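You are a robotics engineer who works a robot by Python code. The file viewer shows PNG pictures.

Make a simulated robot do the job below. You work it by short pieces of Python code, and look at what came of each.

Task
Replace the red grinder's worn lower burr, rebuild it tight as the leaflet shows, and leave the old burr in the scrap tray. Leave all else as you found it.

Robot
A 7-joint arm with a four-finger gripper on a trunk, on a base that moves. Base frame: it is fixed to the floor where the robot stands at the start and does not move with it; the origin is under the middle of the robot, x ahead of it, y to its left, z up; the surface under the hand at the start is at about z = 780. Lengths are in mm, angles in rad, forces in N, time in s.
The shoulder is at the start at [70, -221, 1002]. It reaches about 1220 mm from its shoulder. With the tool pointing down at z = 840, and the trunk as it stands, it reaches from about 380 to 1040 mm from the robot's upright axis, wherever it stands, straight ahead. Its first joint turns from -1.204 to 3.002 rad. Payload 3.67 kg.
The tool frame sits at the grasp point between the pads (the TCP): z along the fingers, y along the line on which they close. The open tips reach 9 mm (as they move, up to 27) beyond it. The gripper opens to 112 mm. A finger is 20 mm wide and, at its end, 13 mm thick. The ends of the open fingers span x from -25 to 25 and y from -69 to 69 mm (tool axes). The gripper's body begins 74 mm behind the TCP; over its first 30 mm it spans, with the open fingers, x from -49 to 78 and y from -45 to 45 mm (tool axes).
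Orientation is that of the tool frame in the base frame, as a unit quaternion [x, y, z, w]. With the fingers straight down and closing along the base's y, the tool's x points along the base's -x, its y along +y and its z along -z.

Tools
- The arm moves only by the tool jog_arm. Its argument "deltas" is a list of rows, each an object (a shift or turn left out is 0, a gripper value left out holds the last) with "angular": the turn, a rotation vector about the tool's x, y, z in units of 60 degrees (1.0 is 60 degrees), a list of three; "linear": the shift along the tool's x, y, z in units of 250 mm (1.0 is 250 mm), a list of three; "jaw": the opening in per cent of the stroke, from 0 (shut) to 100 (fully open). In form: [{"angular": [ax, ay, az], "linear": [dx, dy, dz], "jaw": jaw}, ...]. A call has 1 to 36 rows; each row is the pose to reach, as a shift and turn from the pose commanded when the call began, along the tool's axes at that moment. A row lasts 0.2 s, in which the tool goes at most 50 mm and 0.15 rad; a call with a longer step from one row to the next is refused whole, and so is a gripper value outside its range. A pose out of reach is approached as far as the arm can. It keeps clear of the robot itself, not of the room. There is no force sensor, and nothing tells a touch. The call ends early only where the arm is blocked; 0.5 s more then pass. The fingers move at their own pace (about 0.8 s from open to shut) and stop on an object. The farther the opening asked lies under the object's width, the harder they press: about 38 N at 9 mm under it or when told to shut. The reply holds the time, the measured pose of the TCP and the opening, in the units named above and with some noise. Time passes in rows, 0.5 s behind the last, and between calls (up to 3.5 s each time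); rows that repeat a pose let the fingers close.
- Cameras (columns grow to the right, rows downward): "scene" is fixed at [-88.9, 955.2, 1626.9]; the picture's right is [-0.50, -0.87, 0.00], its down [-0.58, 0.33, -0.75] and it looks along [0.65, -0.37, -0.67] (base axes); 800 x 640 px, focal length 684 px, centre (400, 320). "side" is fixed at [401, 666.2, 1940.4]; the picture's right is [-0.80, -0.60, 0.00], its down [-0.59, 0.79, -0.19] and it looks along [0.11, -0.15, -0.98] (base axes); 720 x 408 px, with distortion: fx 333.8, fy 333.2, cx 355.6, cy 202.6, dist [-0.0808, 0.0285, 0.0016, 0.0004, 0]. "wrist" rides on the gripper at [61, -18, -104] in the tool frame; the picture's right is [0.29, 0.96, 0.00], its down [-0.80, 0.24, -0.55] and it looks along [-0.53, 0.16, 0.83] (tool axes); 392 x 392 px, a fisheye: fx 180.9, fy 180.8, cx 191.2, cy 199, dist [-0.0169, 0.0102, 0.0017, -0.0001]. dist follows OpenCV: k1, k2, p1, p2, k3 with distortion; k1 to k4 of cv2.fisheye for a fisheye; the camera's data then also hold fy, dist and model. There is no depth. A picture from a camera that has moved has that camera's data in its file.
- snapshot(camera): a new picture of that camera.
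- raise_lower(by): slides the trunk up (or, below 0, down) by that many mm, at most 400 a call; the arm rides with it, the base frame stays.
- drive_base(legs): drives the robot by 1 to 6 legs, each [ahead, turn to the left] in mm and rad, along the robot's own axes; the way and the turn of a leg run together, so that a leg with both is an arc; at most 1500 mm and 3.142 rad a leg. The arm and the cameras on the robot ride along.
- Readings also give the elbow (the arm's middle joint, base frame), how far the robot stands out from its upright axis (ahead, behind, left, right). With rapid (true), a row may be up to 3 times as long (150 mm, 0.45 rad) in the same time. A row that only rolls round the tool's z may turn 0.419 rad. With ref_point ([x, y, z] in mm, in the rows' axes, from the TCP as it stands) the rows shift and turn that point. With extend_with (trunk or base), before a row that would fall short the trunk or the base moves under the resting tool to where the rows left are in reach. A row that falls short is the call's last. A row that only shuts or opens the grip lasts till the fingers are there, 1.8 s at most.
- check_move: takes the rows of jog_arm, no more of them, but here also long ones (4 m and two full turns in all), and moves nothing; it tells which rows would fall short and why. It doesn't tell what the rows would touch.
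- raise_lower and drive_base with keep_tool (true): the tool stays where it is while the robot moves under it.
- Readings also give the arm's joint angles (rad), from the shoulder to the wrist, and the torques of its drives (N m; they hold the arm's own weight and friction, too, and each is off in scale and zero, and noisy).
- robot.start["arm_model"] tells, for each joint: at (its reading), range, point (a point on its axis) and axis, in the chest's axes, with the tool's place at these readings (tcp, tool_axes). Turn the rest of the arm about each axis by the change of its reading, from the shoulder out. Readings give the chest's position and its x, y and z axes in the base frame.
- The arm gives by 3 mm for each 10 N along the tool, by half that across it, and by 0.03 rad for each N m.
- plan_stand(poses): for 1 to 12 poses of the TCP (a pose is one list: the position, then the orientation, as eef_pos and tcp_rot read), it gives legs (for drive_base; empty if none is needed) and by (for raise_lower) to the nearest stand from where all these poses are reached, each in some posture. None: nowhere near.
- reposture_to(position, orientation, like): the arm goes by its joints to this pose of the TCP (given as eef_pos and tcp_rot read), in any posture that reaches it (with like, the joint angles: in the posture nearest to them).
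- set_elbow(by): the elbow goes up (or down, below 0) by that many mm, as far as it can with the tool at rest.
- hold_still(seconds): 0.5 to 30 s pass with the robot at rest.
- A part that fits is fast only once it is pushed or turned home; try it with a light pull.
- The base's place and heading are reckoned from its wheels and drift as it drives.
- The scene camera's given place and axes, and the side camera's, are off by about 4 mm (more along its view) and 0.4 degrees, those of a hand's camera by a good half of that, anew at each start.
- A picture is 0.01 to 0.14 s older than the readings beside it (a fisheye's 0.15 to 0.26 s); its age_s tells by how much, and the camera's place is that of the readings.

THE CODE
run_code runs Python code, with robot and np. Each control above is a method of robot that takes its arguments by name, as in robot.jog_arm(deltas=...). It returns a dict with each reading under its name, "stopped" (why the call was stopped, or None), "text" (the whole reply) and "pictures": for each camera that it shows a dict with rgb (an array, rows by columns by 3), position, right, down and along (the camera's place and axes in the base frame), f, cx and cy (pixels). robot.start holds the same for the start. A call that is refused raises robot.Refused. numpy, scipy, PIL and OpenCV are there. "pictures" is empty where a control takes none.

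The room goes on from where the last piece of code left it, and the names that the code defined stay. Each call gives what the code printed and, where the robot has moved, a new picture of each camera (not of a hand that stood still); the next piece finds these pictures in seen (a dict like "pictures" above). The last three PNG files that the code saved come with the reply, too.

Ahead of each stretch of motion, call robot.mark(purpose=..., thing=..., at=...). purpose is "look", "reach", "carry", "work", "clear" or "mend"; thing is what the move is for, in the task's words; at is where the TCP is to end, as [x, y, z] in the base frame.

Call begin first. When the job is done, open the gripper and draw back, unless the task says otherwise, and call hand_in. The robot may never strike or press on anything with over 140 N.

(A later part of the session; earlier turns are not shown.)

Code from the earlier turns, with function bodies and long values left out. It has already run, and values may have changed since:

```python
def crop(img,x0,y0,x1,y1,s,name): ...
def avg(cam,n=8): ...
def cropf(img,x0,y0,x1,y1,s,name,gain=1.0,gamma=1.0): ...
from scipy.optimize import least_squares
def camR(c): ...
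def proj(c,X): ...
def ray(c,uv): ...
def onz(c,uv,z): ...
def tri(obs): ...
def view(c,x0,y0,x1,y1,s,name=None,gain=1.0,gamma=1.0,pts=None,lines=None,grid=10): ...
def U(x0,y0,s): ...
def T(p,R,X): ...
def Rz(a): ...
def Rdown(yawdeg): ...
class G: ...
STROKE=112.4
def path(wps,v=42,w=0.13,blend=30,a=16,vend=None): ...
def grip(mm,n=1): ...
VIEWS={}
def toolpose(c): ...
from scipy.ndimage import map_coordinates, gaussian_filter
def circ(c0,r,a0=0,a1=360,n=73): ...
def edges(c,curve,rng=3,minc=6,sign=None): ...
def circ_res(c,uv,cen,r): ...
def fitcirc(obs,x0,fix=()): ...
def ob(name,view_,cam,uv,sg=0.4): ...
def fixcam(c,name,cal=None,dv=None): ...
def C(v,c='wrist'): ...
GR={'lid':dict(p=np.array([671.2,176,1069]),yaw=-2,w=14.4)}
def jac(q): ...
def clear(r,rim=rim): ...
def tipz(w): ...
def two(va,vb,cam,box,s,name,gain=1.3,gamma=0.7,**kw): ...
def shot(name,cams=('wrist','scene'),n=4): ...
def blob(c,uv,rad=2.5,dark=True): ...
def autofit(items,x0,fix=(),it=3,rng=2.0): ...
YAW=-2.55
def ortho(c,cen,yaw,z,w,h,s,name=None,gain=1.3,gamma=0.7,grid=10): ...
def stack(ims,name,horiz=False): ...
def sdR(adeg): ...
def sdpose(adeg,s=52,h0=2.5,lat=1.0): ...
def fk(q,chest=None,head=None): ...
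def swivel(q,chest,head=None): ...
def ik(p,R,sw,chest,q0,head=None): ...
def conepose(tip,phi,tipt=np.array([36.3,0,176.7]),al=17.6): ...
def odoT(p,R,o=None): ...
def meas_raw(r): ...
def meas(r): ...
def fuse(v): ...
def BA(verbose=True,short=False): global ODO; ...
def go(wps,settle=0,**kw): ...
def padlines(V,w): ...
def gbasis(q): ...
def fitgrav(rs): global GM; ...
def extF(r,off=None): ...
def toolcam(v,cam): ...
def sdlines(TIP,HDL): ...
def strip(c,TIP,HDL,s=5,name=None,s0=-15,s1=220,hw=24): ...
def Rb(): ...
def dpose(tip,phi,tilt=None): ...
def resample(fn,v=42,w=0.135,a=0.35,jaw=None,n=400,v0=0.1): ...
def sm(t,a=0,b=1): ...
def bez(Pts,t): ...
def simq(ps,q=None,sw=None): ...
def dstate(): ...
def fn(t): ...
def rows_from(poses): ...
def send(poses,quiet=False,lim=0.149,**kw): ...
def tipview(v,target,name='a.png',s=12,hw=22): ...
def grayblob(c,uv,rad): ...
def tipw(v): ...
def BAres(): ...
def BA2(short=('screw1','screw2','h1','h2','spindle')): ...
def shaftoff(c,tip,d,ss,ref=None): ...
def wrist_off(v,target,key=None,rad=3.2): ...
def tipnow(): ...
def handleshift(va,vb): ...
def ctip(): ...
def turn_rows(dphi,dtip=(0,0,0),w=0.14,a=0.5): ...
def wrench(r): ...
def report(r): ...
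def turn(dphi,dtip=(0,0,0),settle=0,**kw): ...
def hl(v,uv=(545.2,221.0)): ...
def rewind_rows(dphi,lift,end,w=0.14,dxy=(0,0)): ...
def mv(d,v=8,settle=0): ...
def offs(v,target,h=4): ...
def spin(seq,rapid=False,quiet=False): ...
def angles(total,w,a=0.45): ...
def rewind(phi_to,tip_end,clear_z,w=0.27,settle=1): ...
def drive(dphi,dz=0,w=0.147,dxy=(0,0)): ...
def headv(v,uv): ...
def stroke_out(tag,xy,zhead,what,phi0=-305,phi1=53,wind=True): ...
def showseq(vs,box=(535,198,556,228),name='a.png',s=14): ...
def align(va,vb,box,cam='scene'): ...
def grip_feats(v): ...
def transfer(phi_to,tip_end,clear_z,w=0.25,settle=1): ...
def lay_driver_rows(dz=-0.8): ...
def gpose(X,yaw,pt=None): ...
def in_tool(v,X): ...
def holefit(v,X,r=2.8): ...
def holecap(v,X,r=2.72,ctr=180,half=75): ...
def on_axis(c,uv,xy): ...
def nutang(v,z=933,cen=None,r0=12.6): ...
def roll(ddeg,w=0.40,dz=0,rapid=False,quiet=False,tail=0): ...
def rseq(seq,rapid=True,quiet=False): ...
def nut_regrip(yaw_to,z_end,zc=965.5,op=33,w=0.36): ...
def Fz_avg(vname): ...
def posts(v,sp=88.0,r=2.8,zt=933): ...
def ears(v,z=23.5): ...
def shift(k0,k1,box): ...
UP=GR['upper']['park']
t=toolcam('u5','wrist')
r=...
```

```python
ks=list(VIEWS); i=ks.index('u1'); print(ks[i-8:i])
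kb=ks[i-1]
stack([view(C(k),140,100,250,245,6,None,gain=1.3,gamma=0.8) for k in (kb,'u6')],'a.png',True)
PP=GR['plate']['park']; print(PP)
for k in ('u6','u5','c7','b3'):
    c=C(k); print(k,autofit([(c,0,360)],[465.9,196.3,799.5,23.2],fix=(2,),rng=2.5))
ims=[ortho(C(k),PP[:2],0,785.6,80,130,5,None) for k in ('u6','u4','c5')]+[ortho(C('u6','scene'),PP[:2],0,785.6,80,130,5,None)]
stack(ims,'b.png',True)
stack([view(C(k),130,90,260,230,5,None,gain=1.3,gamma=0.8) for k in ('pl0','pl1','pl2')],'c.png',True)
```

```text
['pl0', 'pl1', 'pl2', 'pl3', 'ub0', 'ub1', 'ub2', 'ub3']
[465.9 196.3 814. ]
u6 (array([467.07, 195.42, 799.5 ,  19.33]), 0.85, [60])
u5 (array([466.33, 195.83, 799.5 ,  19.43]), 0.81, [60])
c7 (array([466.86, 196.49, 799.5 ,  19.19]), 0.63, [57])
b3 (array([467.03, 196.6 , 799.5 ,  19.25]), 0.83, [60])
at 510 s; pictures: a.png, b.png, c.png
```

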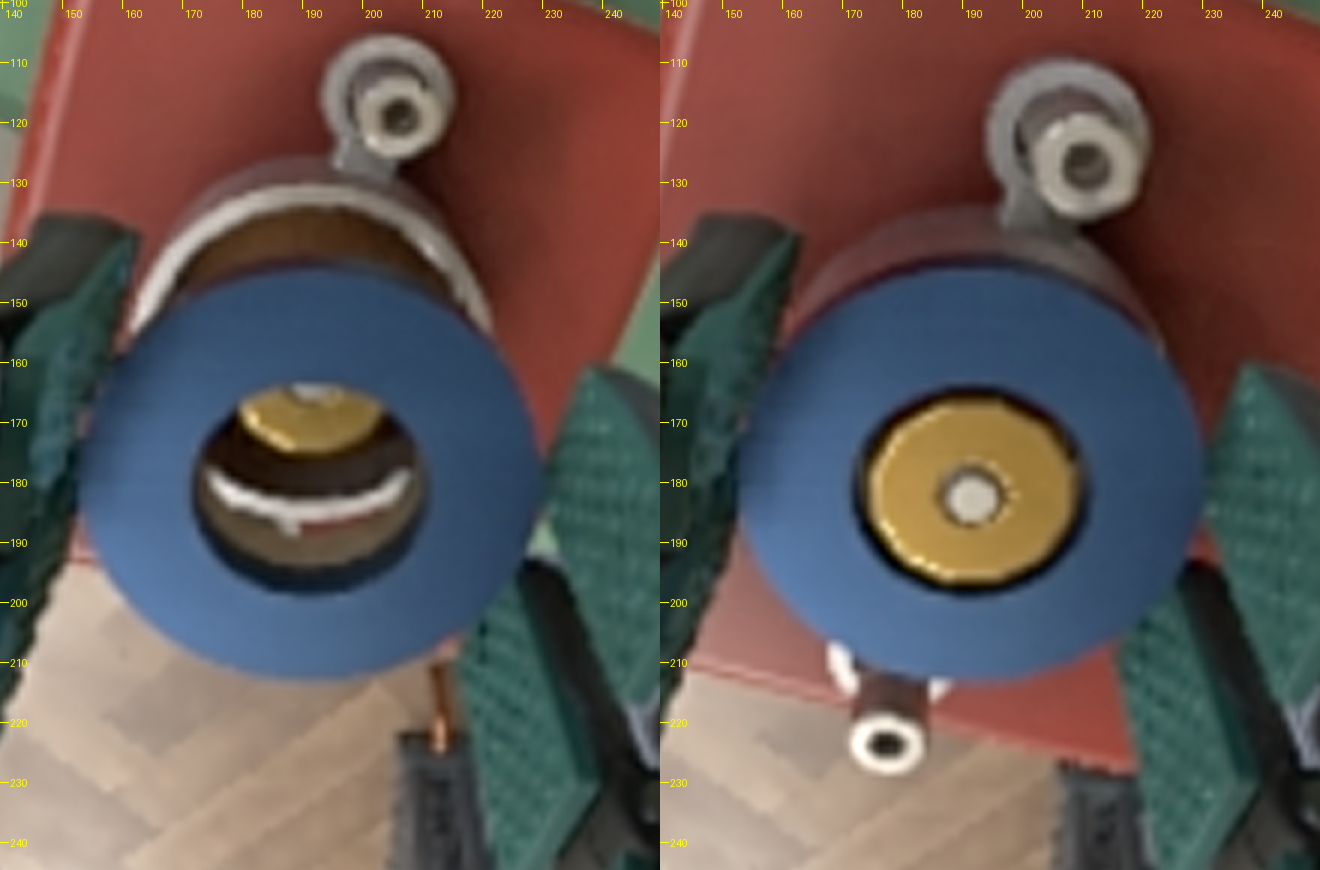

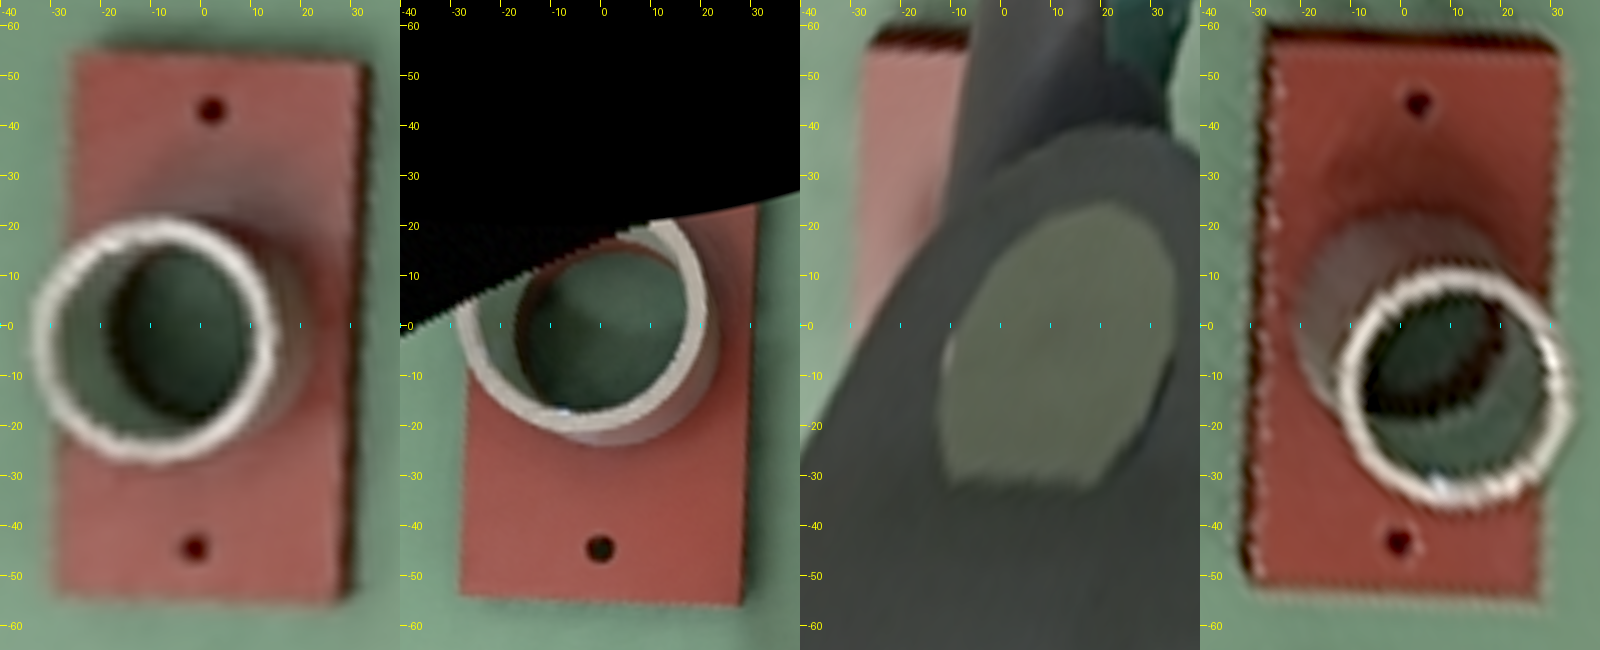

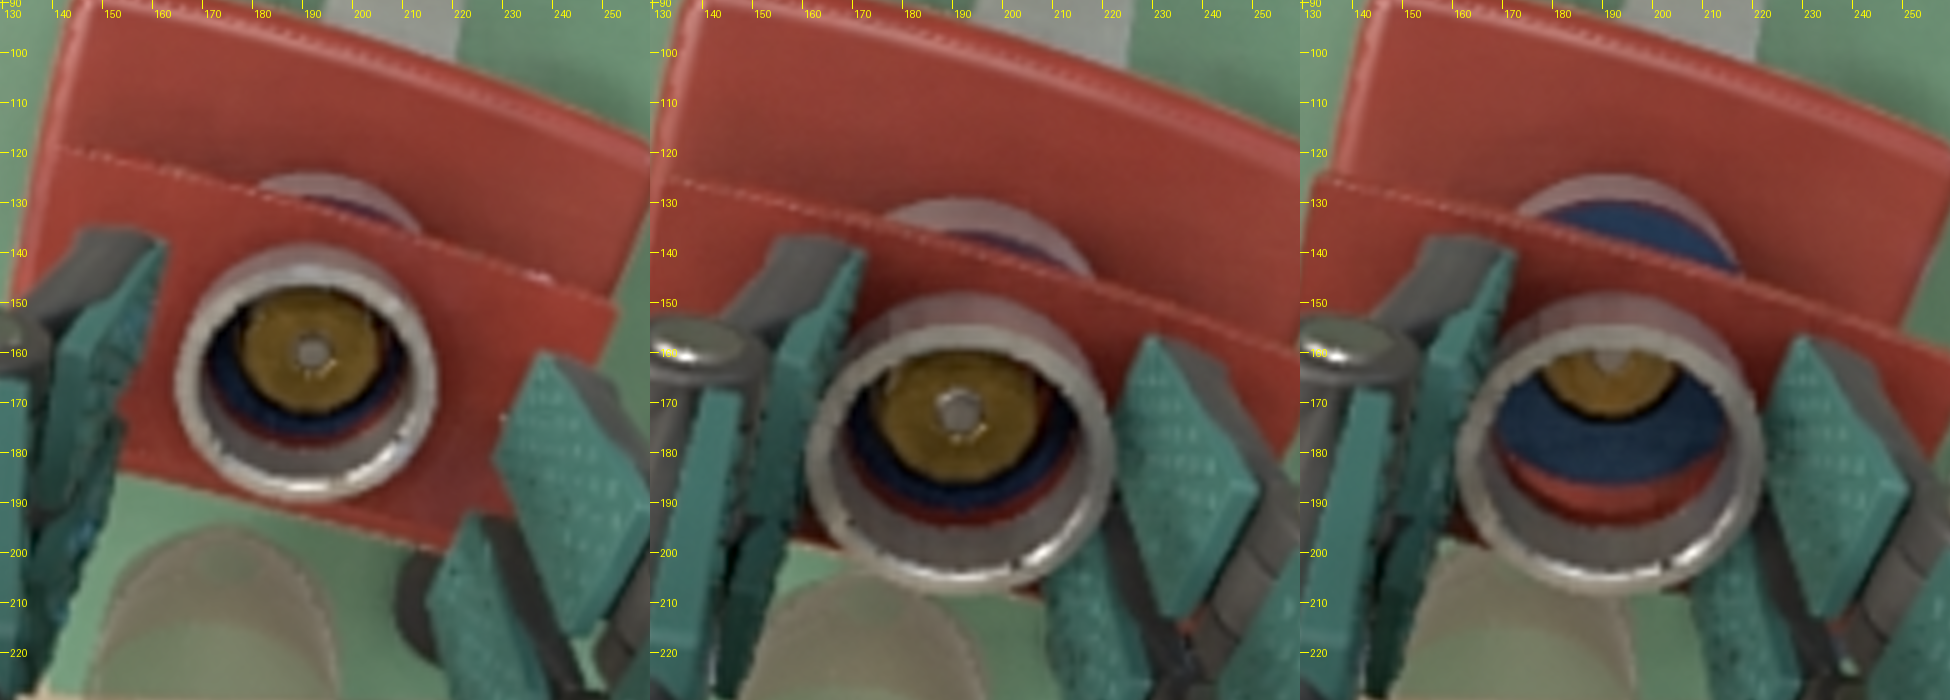

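```python
robot.mark(purpose='clear',thing='upper burr',at=[670.4,174,985])
G.cp=np.array([0,0,26.])
send([(G.p+[0,0,2],G.R,G.jaw),(G.p+[0,0,2],G.R,69/STROKE*100)])
robot.mark(purpose='reach',thing='top plate',at=[466.4,195.8,814])
r=go([((670.4,174,990),None,69),((560,186,990),None,62),((466.4,195.8,930),None,57),((466.4,195.8,840),None,57),((466.4,195.8,814.2),None,57,12)],blend=35,settle=2)
v=shot('t1',('wrist','scene'),n=6)
def pholes(v,sp=88.0,z=28.5,r=2.9,guess=None):
    t=toolcam(v,'wrist'); uv=[]
    for X in (guess if guess is not None else ([43.5,0,z],[-44.5,0,z])):
        X=np.array(X,float); b=blob(t,proj(t,X)[0],4.0); x0=onz(t,b,z)[0]
        x,e,n=autofit([(t,0,360)],[*x0,r],fix=(2,),rng=1.2); uv.append(proj(t,x[:3])[0]); print('  ',x,e,n)
    d=ray(t,np.array(uv)); o=t['position']; P=o+d/d[:,2:3]; h=sp/np.linalg.norm(P[0]-P[1]); P=o+(P-o)*h; e=P[0]-P[1]
    return P.mean(0).round(2), round(float(np.degrees(np.arctan2(e[1],e[0]))),2), P.round(2)
print(pholes('t1'))
t=toolcam('t1','wrist'); print(autofit([(t,0,360)],[-0.5,0,15,23.2],fix=(2,),rng=2.0))
view(C('t1'),130,90,260,240,7,'a.png',gain=1.4,gamma=0.8)
stack([view(C(k,'scene'),530,200,595,250,12,None,gain=1.4,gamma=0.8) for k in ('pl3','t1')],'b.png',True)
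```

```text
t 511.2  cmd [670.4 174.  925.5] meas [670.75 174.65 924.4 ] rot [ 3. -0.  4.] w 69.2 F [-0.4  0.1 -1.4] Mz 0.02 
      q [1.963, 0.885, 0.915, 2.016, 1.656, 1.155, -0.358] elbow [465.3, -216.8, 1361.1] 1248.4
t 514.3  cmd [466.4 195.8 788.2] meas [466.21 195.6  789.1 ] rot [ 8. -0.  4.] w 56.7 F [ 0.1 -0.  -2.8] Mz -0.05 
      q [1.756, 0.876, 0.784, 2.367, 1.162, 1.04, 0.164] elbow [483.7, -213.6, 1288.8] 1250.2
   [44.22 -0.4  28.5   2.79] 0.11 [60]
   [-43.88  -0.48  28.5    2.72] 0.11 [60]
(array([ 0.24, -0.46, 28.35]), 0.05, array([[ 44.24,  -0.43,  28.35],
       [-43.76,  -0.5 ,  28.35]]))
(array([-0.1 , -0.17, 15.  , 23.21]), 0.13, [60])
at 514 s; pictures: scene, wrist, side, a.png, b.png
```

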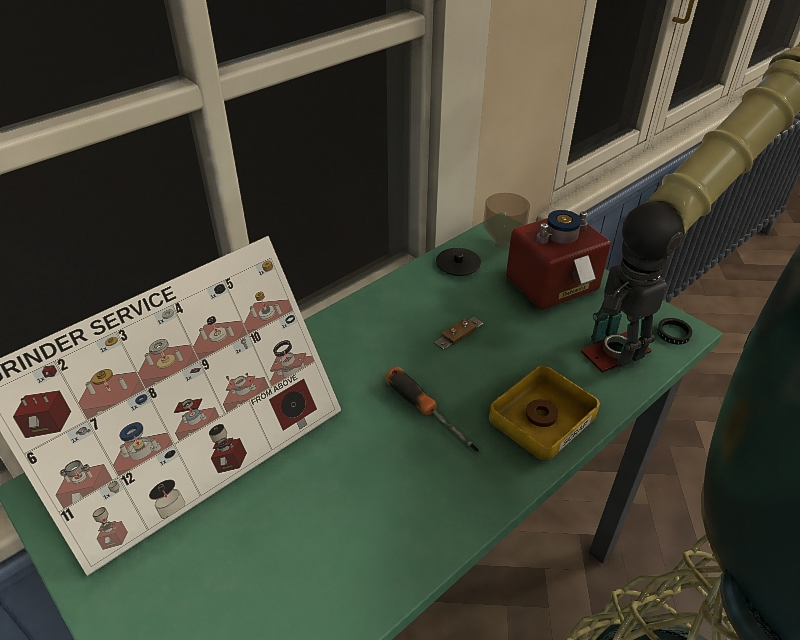

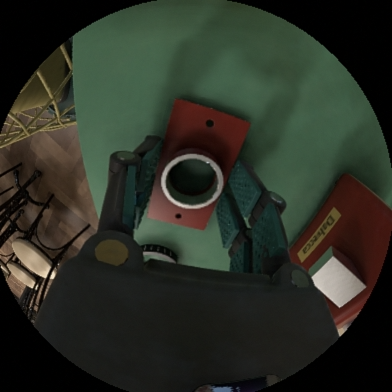

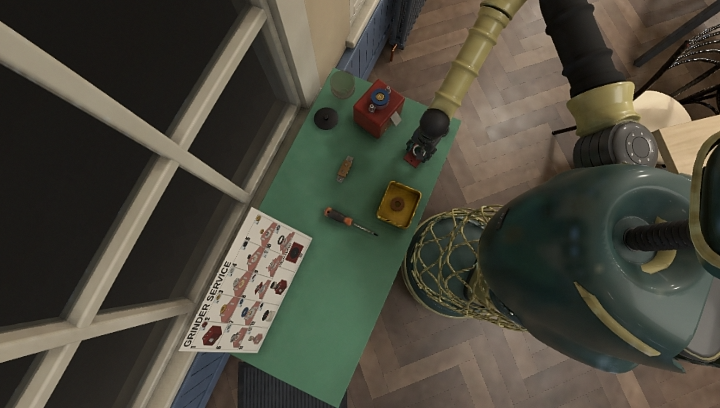

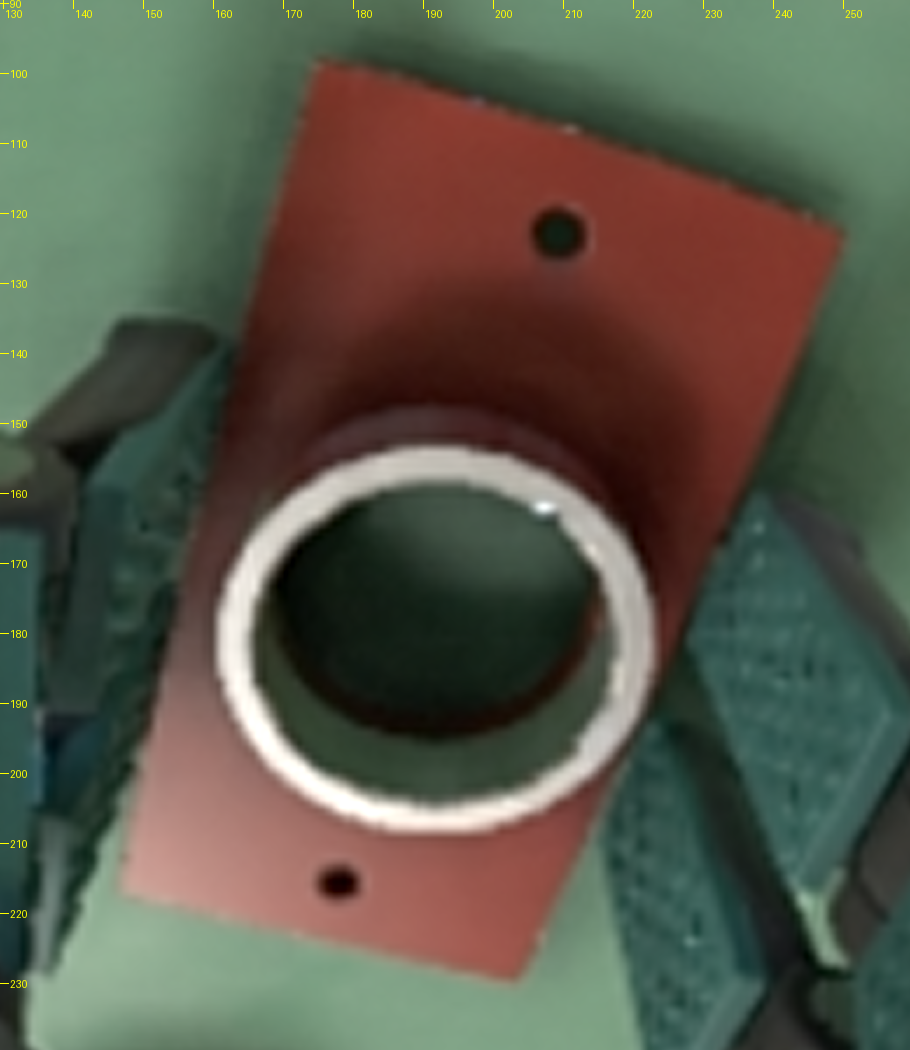

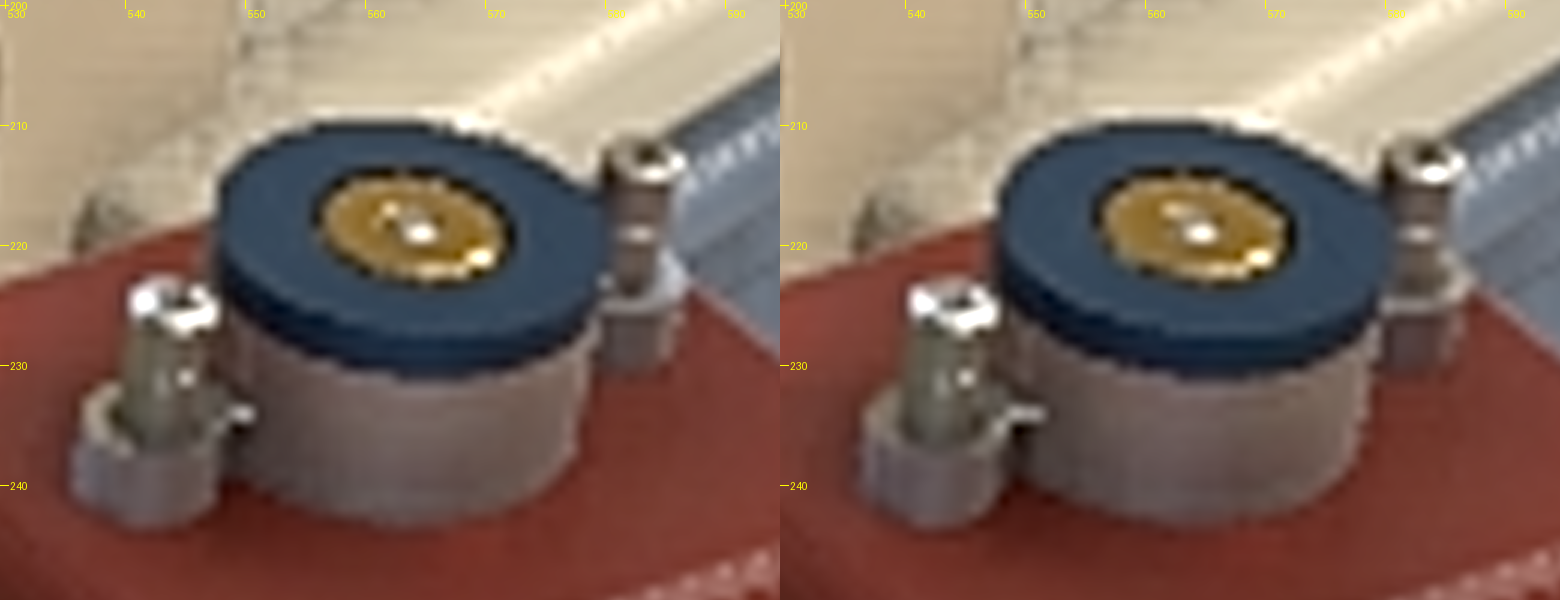

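```python
r=grip(37)
robot.mark(purpose='carry',thing='top plate',at=[670.4,174.2,968])
G.cp=np.array([0,0,34.5])
r=go([((466.4,195.8,930),None,None),((530,189,995),None,None),((670.4,174.2,995),None,None),((670.4,174.2,970.5),None,None,12)],blend=25,settle=2)
v=shot('t2',('wrist','scene'),n=8)
print(pholes('t2'))
c=C('t2'); t=toolcam('t2','wrist')
print('neck',autofit([(t,0,360)],[-0.5,0,15,23.2],fix=(2,),rng=2.0))
x=autofit([(c,0,360)],[670.2,174.5,934,3.0],fix=(2,),rng=1.5); print('spindle',x,in_tool('t2',x[0][:3]))
x=autofit([(c,130,410)],[670.2,174.5,933,12.75],fix=(2,3),rng=1.5); print('nut',x,in_tool('t2',x[0][:3]))
view(c,130,90,260,240,7,'a.png',gain=1.4,gamma=0.8)
stack([view(t,199,113,219,133,24,None,gain=2.5,gamma=0.6,grid=5),view(t,168,206,188,226,24,None,gain=2.5,gamma=0.6,grid=5),view(t,176,155,206,185,16,None,gain=2,gamma=0.6,grid=5)],'b.png',True)
```

```text
t 514.9  cmd [466.4 195.8 788.2] meas [466.91 196.9  788.6 ] rot [ 8. -0.  4.] w 43.9 F [ 0.   0.3 -0.4] Mz -0.04 
      q [1.756, 0.876, 0.785, 2.365, 1.164, 1.04, 0.164] elbow [483.7, -213.6, 1288.8] 1250.2
t 518.0  cmd [670.4 174.2 936. ] meas [671.75 174.37 936.8 ] rot [ 6. -0.  1.] w 43.9 F [-0.3  0.3 -2.4] Mz 0.05 
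      q [1.984, 0.89, 0.922, 2.019, 1.676, 1.173, -0.365] elbow [461.1, -218.4, 1371.3] 1251.9
   [43.76 -0.38 28.5   2.91] 0.11 [60]
   [-43.93  -0.46  28.5    2.7 ] 0.11 [60]
(array([-0.3 , -0.36, 28.96]), 0.05, array([[ 43.7 ,  -0.32,  28.96],
       [-44.3 ,  -0.4 ,  28.96]]))
neck (array([-0.21, -0.17, 15.  , 23.12]), 0.21, [59])
spindle (array([670.13, 174.91, 934.  ,   3.64]), 0.55, [58]) [ 0.89 -1.1  36.56]
nut (array([670.44, 173.83, 933.  ,  12.75]), 0.53, [36]) [-0.18 -0.75 37.56]
at 518 s; pictures: scene, wrist, side, a.png, b.png
```

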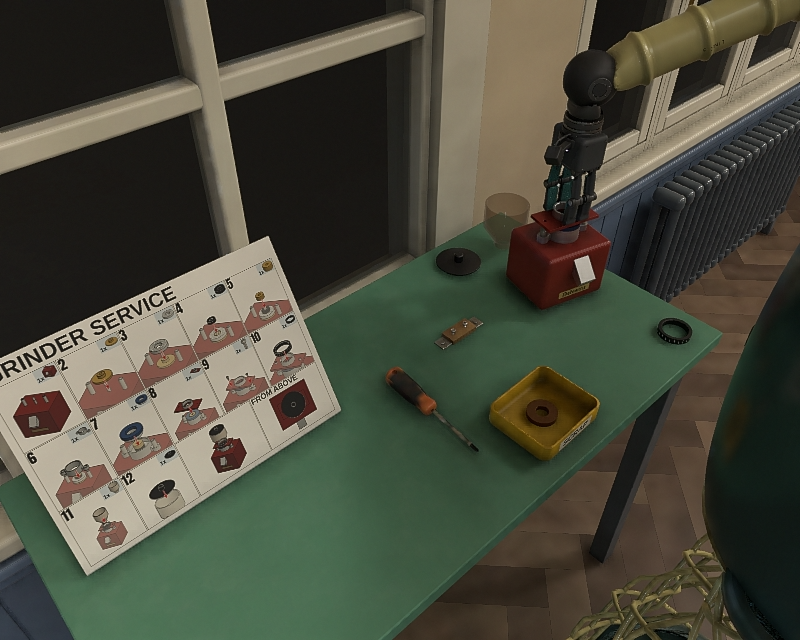

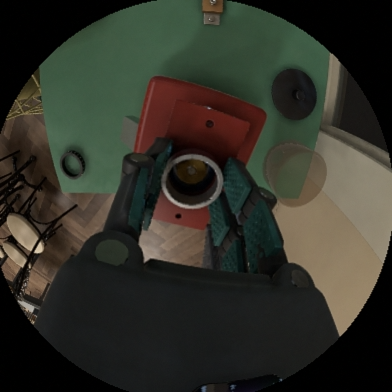

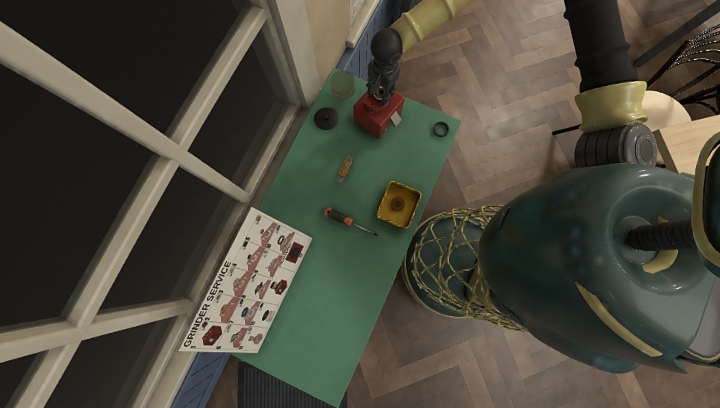

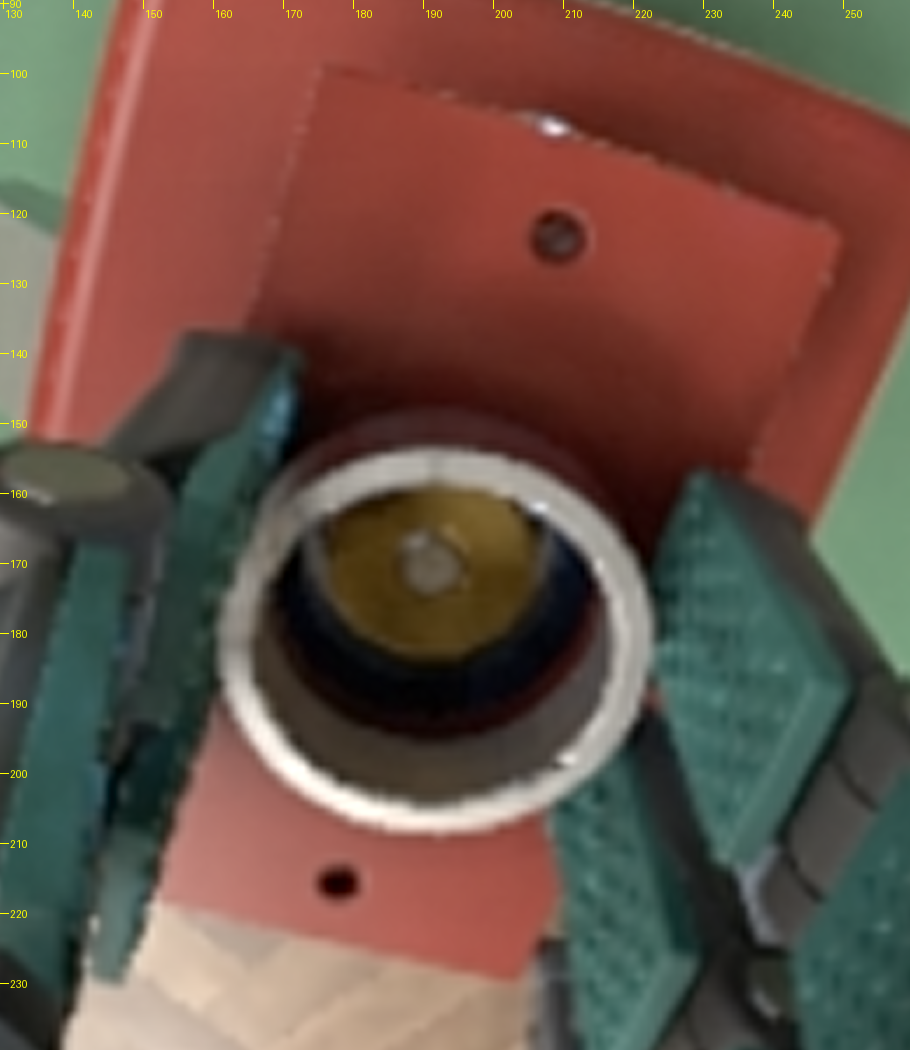

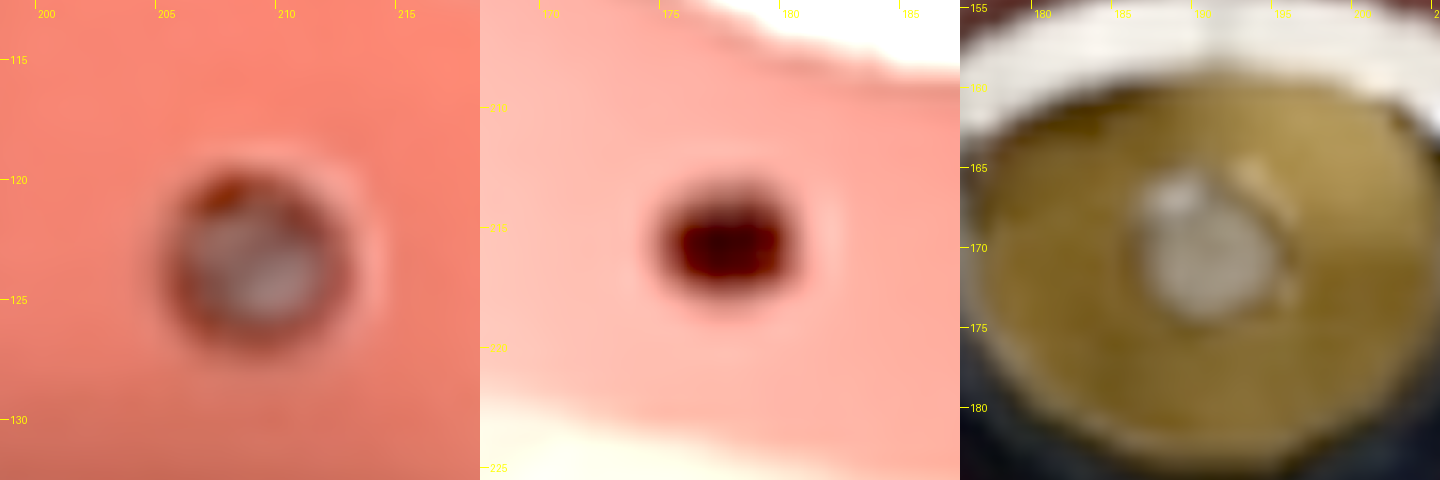

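```python
def outline(v):
    c=C(v); img=np.asarray(c['rgb'],np.float32); s=img.sum(2)+30; d=(img[...,0]-img[...,1])/s; out=[]
    a=np.radians(YAW); ex=np.array([np.cos(a),np.sin(a),0]); ey=np.array([-np.sin(a),np.cos(a),0]); O=np.array([670.3,174.5,896])
    segs={'N':[(u,70) for u in np.linspace(-48,48,25)],'W':[(-60,u) for u in np.linspace(25,58,12)],'E':[(60,u) for u in np.linspace(-5,58,18)]}
    res={}
    for k,L in segs.items():
        nrm={'N':ey,'W':-ex,'E':ex}[k]; P=[]
        for u,w in L:
            ss=np.arange(-8,8.01,0.1); uv=proj(c,O+u*ex+w*ey+ss[:,None]*nrm)
            pr=gaussian_filter(map_coordinates(d,[uv[:,1],uv[:,0]],order=1),4); g=-np.gradient(pr); i=np.argmax(g)
            if 10<i<len(ss)-10 and pr[i-10]-pr[i+10]>0.05:
                wv=np.clip(g-0.4*g[i],0,None); wv[:max(0,i-15)]=0; wv[i+15:]=0; P.append((uv*wv[:,None]).sum(0)/wv.sum())
        res[k]=np.array(P).reshape(-1,2)
    return res
def in_g(v,uvs,m,yaw,dz=37):
    t=toolcam(v,'wrist'); up=VIEWS[v]['Rt'].T@np.array([0,0,1.]); o=t['position']; d=ray(t,uvs); m=np.asarray(m,float)
    P=o+d*(((m-dz*up-o)@up)/(d@up))[:,None]-m
    a=np.radians(yaw); e1=np.array([np.cos(a),np.sin(a),0]); e1-=up*(e1@up); e1/=np.linalg.norm(e1); e2=np.cross(e1,up)
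    return np.stack([P@e1,P@e2],1)
REF={}
for k in ('w6','u6','w7','b2','c7','w3'):
    m,yw=posts(k); o=outline(k); g={s:in_g(k,o[s],m,yw) for s in o if len(o[s])}
    REF[k]=(g['N'][:,0].mean(),np.degrees(np.polyfit(g['N'][:,1],g['N'][:,0],1)[0]),g['W'][:,1].mean(),g['E'][:,1].mean())
    print(k,m,yw,np.round(REF[k],2),[len(o[s]) for s in o],g['N'][:,0].std().round(2))
def locate(v,ref,z0):
    o=outline(v)
    def f(x):
        g={s:in_g(v,o[s],x[:3],x[3]) for s in o}
        return [g['N'][:,0].mean()-ref[0],np.degrees(np.polyfit(g['N'][:,1],g['N'][:,0],1)[0])-ref[1],g['W'][:,1].mean()-ref[2],g['E'][:,1].mean()-ref[3]]
    return least_squares(f,[0,0,z0,0]).x.round(2)
for k in REF: print(k,locate('t2',REF[k],37))
```

```text
w6 [-0.29 -0.32 31.51] 0.21 [ 71.12   0.33 -60.56  59.28] [25, 12, 18] 0.19
u6 [-1.18 -0.07 18.66] 0.07 [ 71.18   0.14 -60.15  59.52] [25, 12, 13] 0.09
w7 [-0.35  0.28  8.65] 0.12 [ 71.11   0.1  -60.38  59.13] [25, 12, 16] 0.08
b2 [-1.42 -0.08 12.5 ] 0.07 [ 71.28   0.11 -60.24  59.5 ] [25, 12, 14] 0.1
c7 [-0.32  0.12  2.65] 0.15 [ 71.31   0.21 -60.33  59.29] [25, 12, 13] 0.12
w3 [-0.07  0.11 12.49] 0.06 [ 71.06   0.21 -60.3   59.28] [25, 12, 17] 0.13
w6 [ 0.2  -0.81 37.07  0.21]
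u6 [ 0.13 -1.03 36.87  0.01]
w7 [ 0.19 -0.72 36.65 -0.02]
b2 [ 0.03 -0.94 36.99 -0.02]
c7 [-0.   -0.88 36.78  0.08]
w3 [ 0.25 -0.9  36.72  0.09]
at 518 s; pictures: none, as the robot has not moved
```

```python
RM=np.mean(list(REF.values()),axis=0)
r=go([((669.9,174.55,969.3),None,None)],v=3,settle=1)
v=shot('t3',('wrist',),n=8); print(pholes('t3')[:2]); print(locate('t3',RM,36))
```

```text
t 518.5  cmd [669.9  174.55 934.8 ] meas [670.2  174.52 933.5 ] rot [ 4. -2.  1.] w 43.9 F [-0.5 -0.2 -1.7] Mz 0.03 
      q [1.983, 0.89, 0.92, 2.023, 1.672, 1.171, -0.361] elbow [458.1, -222.6, 1374.1] 1251.9
   [43.8  -0.44 28.5   2.91] 0.21 [60]
   [-43.91  -0.46  28.5    2.7 ] 0.13 [60]
(array([-0.26, -0.39, 28.94]), 0.01)
[-0.18 -0.63 37.    0.09]
at 519 s; pictures: scene, wrist, side
```

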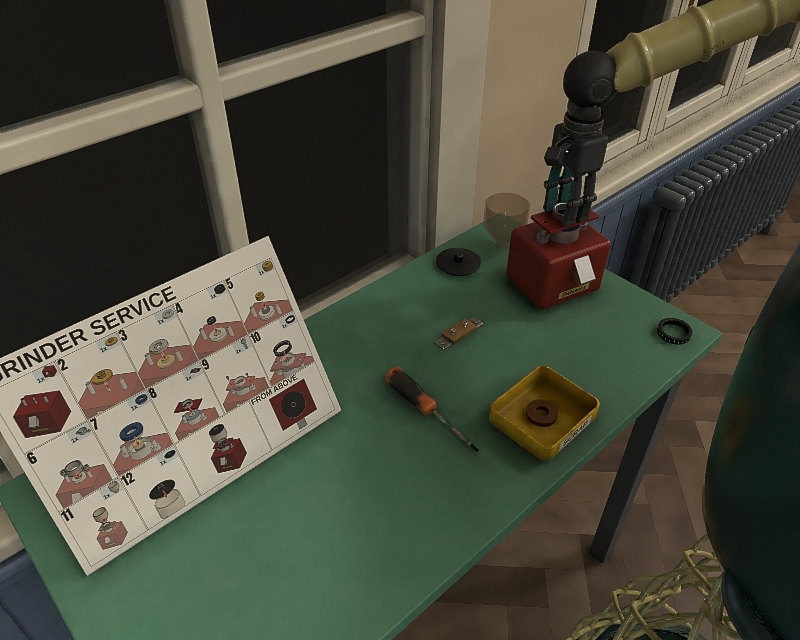

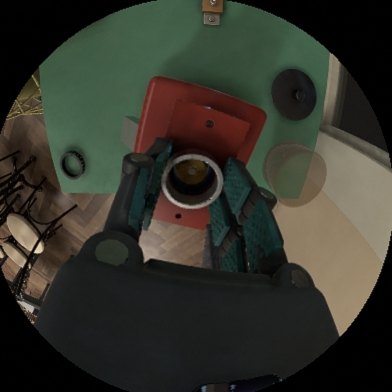

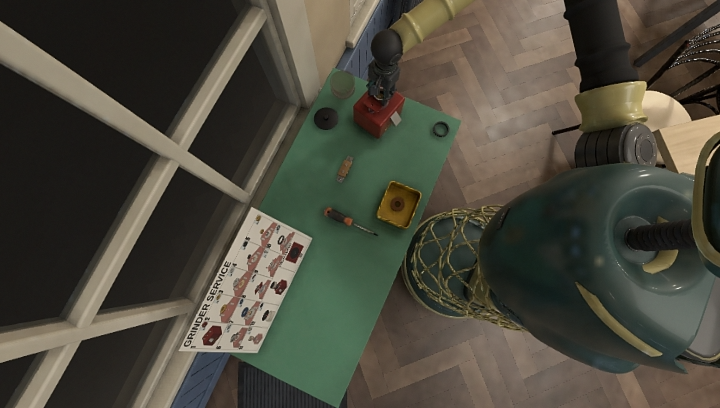

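```python
r=go([((669.9,174.55,966.3),None,None)],v=2,settle=2)
v=shot('t4',('wrist',),n=8); print(pholes('t4')[:2]); print(locate('t4',RM,35))
t=toolcam('t4','wrist')
stack([view(t,199,113,219,133,24,None,gain=2.5,gamma=0.6,grid=5),view(t,168,206,188,226,24,None,gain=2.5,gamma=0.6,grid=5),view(t,176,155,206,185,16,None,gain=2,gamma=0.6,grid=5)],'b.png',True)
```

```text
t 519.4  cmd [669.9  174.55 931.8 ] meas [670.25 174.47 933.2 ] rot [ 6. -0.  1.] w 43.9 F [ 1.  -0.9  4. ] Mz 0.04 
      q [1.983, 0.89, 0.92, 2.021, 1.672, 1.169, -0.363] elbow [460.3, -218.2, 1373.1] 1252.0
   [43.65 -0.46 28.5   2.94] 0.21 [60]
   [-43.98  -0.44  28.5    2.6 ] 0.11 [60]
(array([-0.43, -0.37, 29.06]), -0.01)
[-0.47  0.42 35.15  0.02]
at 519 s; pictures: scene, wrist, side, b.png
```

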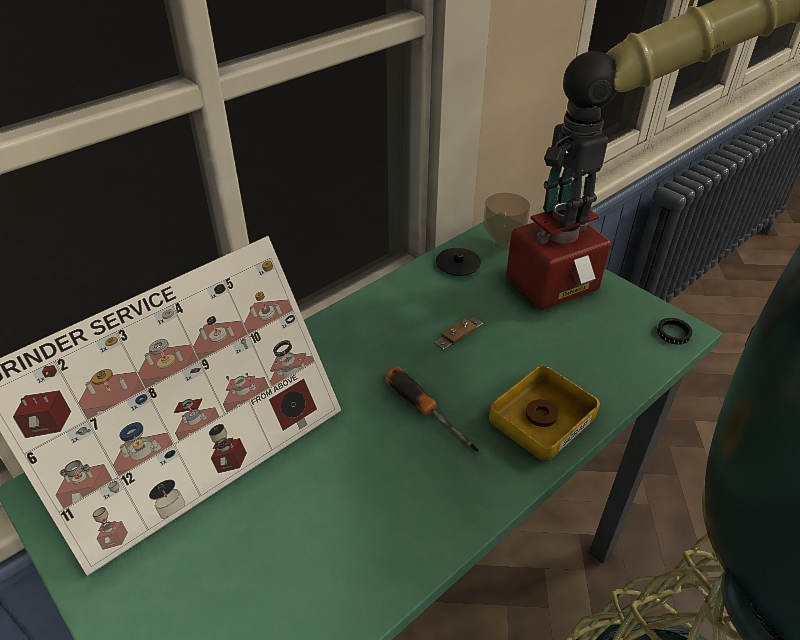

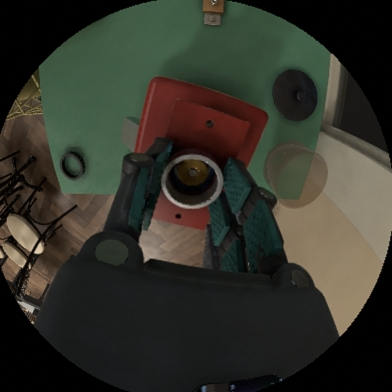

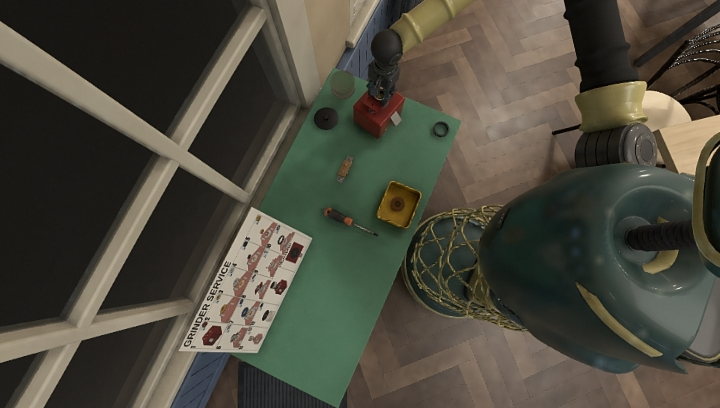

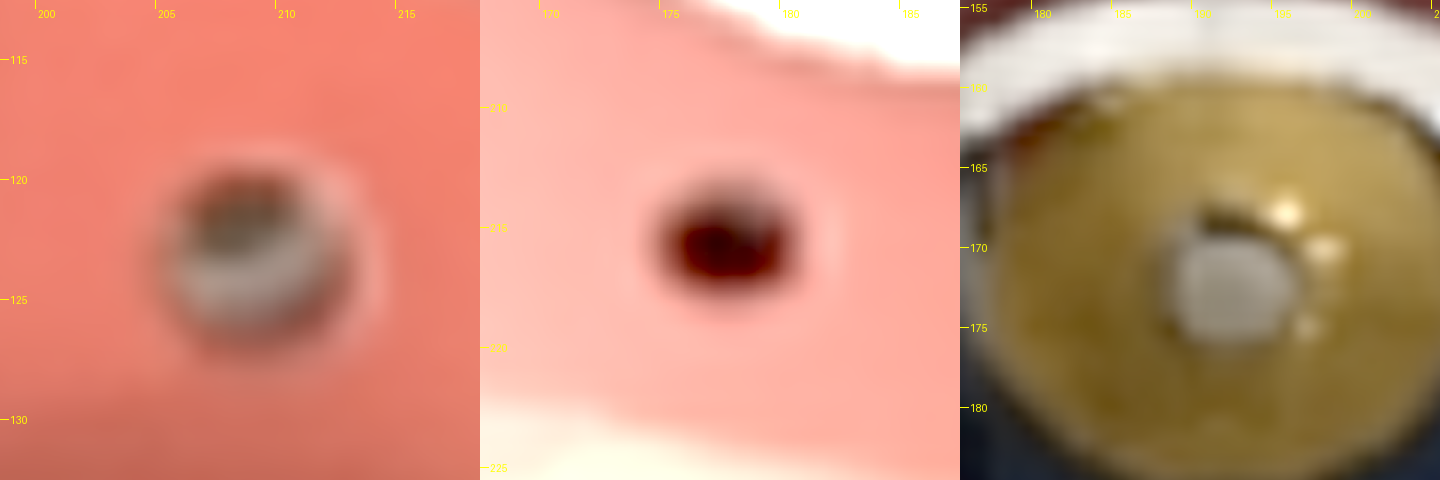

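```python
r=send([(np.array([670.55,174.55,968.2]),G.R,G.jaw)]*2+[(np.array([670.55,174.55,967.0]),G.R,G.jaw)]*3)
v=shot('t5',('wrist',),n=8); print(pholes('t5')[:2]); print(locate('t5',RM,35))
t=toolcam('t5','wrist')
stack([view(t,199,113,219,133,24,None,gain=2.5,gamma=0.6,grid=5),view(t,168,206,188,226,24,None,gain=2.5,gamma=0.6,grid=5),view(t,176,155,206,185,16,None,gain=2,gamma=0.6,grid=5)],'b.png',True)
```

```text
t 520.5  cmd [670.55 174.55 932.5 ] meas [670.55 174.87 933.2 ] rot [ 6. -0.  1.] w 43.9 F [ 0.1 -0.9  3.1] Mz -0.07 
      q [1.981, 0.892, 0.929, 2.021, 1.674, 1.178, -0.365] elbow [460.3, -220.1, 1368.5] 1250.8
   [44.39 -0.93 28.5   2.2 ] 0.23 [50]
   [-43.99  -0.45  28.5    2.59] 0.11 [60]
(array([ 0.46, -0.77, 27.94]), -0.31)
[-0.9   0.12 35.14  0.13]
at 521 s; pictures: scene, wrist, side, b.png
```

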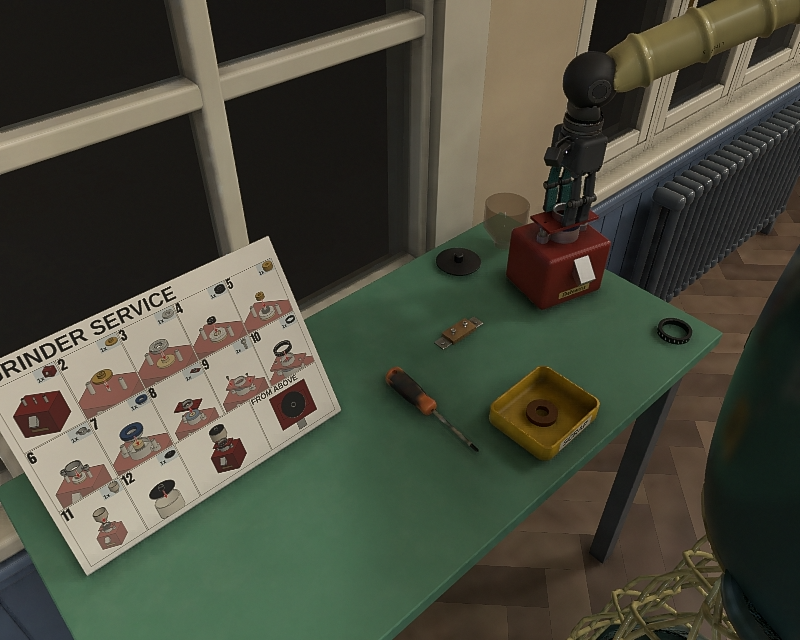

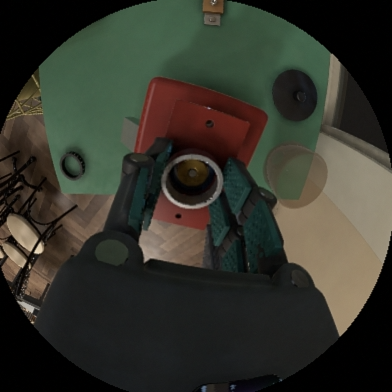

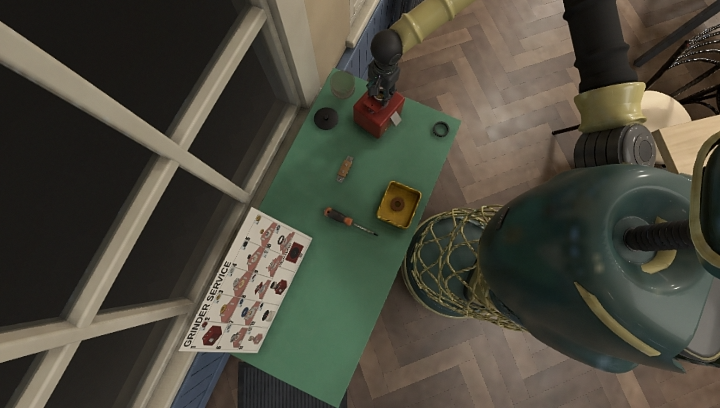

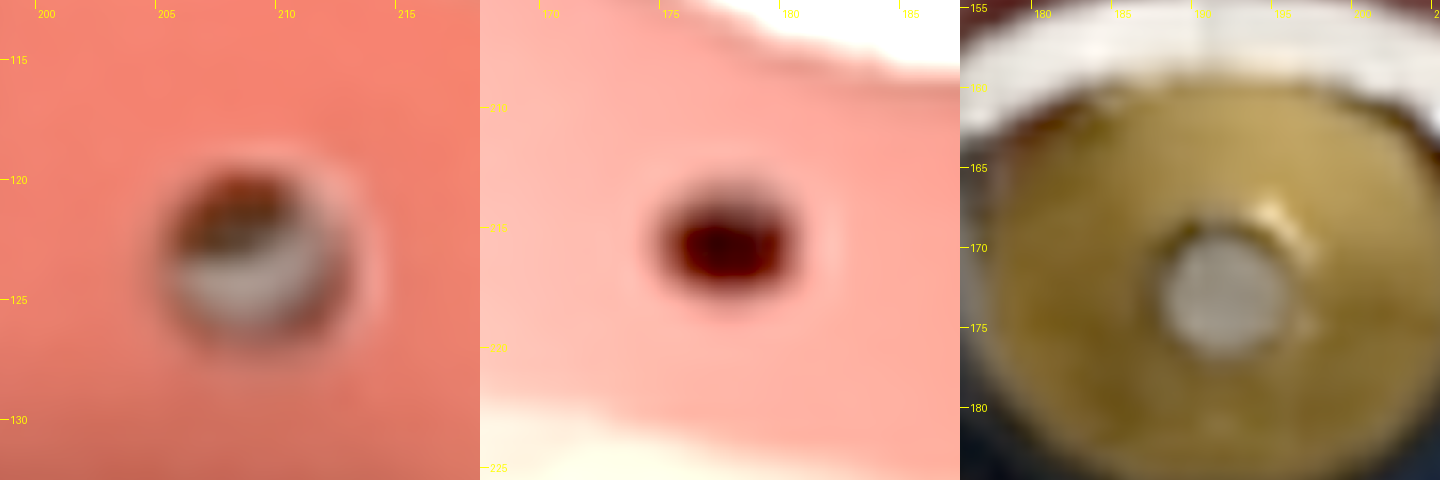

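```python
PL=np.array([-0.3,-0.38])
def perr(k):
    x=locate(k,RM,35); return x,G.R[:2,:2]@(x[:2]-PL)
x,e=perr('t5')
for i in range(3):
    p=np.array([G.p[0]+e[0],G.p[1]+e[1],967.7])
    r=send([(p,G.R,G.jaw)]*3)
    k='t6_%d'%i; v=shot(k,('wrist',),n=8); x,e=perr(k); print(x,e)
    if np.linalg.norm(e)<0.3: break
t=toolcam(k,'wrist')
stack([view(t,199,113,219,133,24,None,gain=2.5,gamma=0.6,grid=5),view(t,168,206,188,226,24,None,gain=2.5,gamma=0.6,grid=5),view(t,176,155,206,185,16,None,gain=2,gamma=0.6,grid=5),view(toolcam('pl1','wrist'),176,155,206,185,16,None,gain=2,gamma=0.6,grid=5)],'b.png',True)
```

```text
t 521.3  cmd [671.02 173.93 933.2 ] meas [670.15 174.47 935.2 ] rot [ 6. -0.  1.] w 43.9 F [-0.   0.8 -1. ] Mz 0.0 
      q [1.981, 0.894, 0.929, 2.021, 1.676, 1.178, -0.365] elbow [459.8, -220.1, 1367.5] 1250.7
[-0.69  0.05 35.23  0.03] [ 0.41 -0.41]
t 522.0  cmd [671.44 173.52 933.2 ] meas [671.45 173.97 934.  ] rot [ 6. -0.  1.] w 43.9 F [-0.4  0.6  0.5] Mz 0.01 
      q [1.981, 0.894, 0.927, 2.019, 1.676, 1.178, -0.367] elbow [459.8, -220.1, 1367.5] 1250.8
[ 0.07 -0.33 35.12  0.07] [0.07 0.37]
t 522.7  cmd [671.5  173.89 933.2 ] meas [671.45 173.97 934.  ] rot [ 6. -0.  1.] w 43.9 F [-0.3  0.6  0.6] Mz 0.01 
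      q [1.981, 0.894, 0.927, 2.019, 1.676, 1.178, -0.367] elbow [459.8, -220.1, 1367.5] 1250.8
[ 0.08 -0.34 35.13  0.07] [0.06 0.38]
at 523 s; pictures: scene, wrist, side, b.png
```

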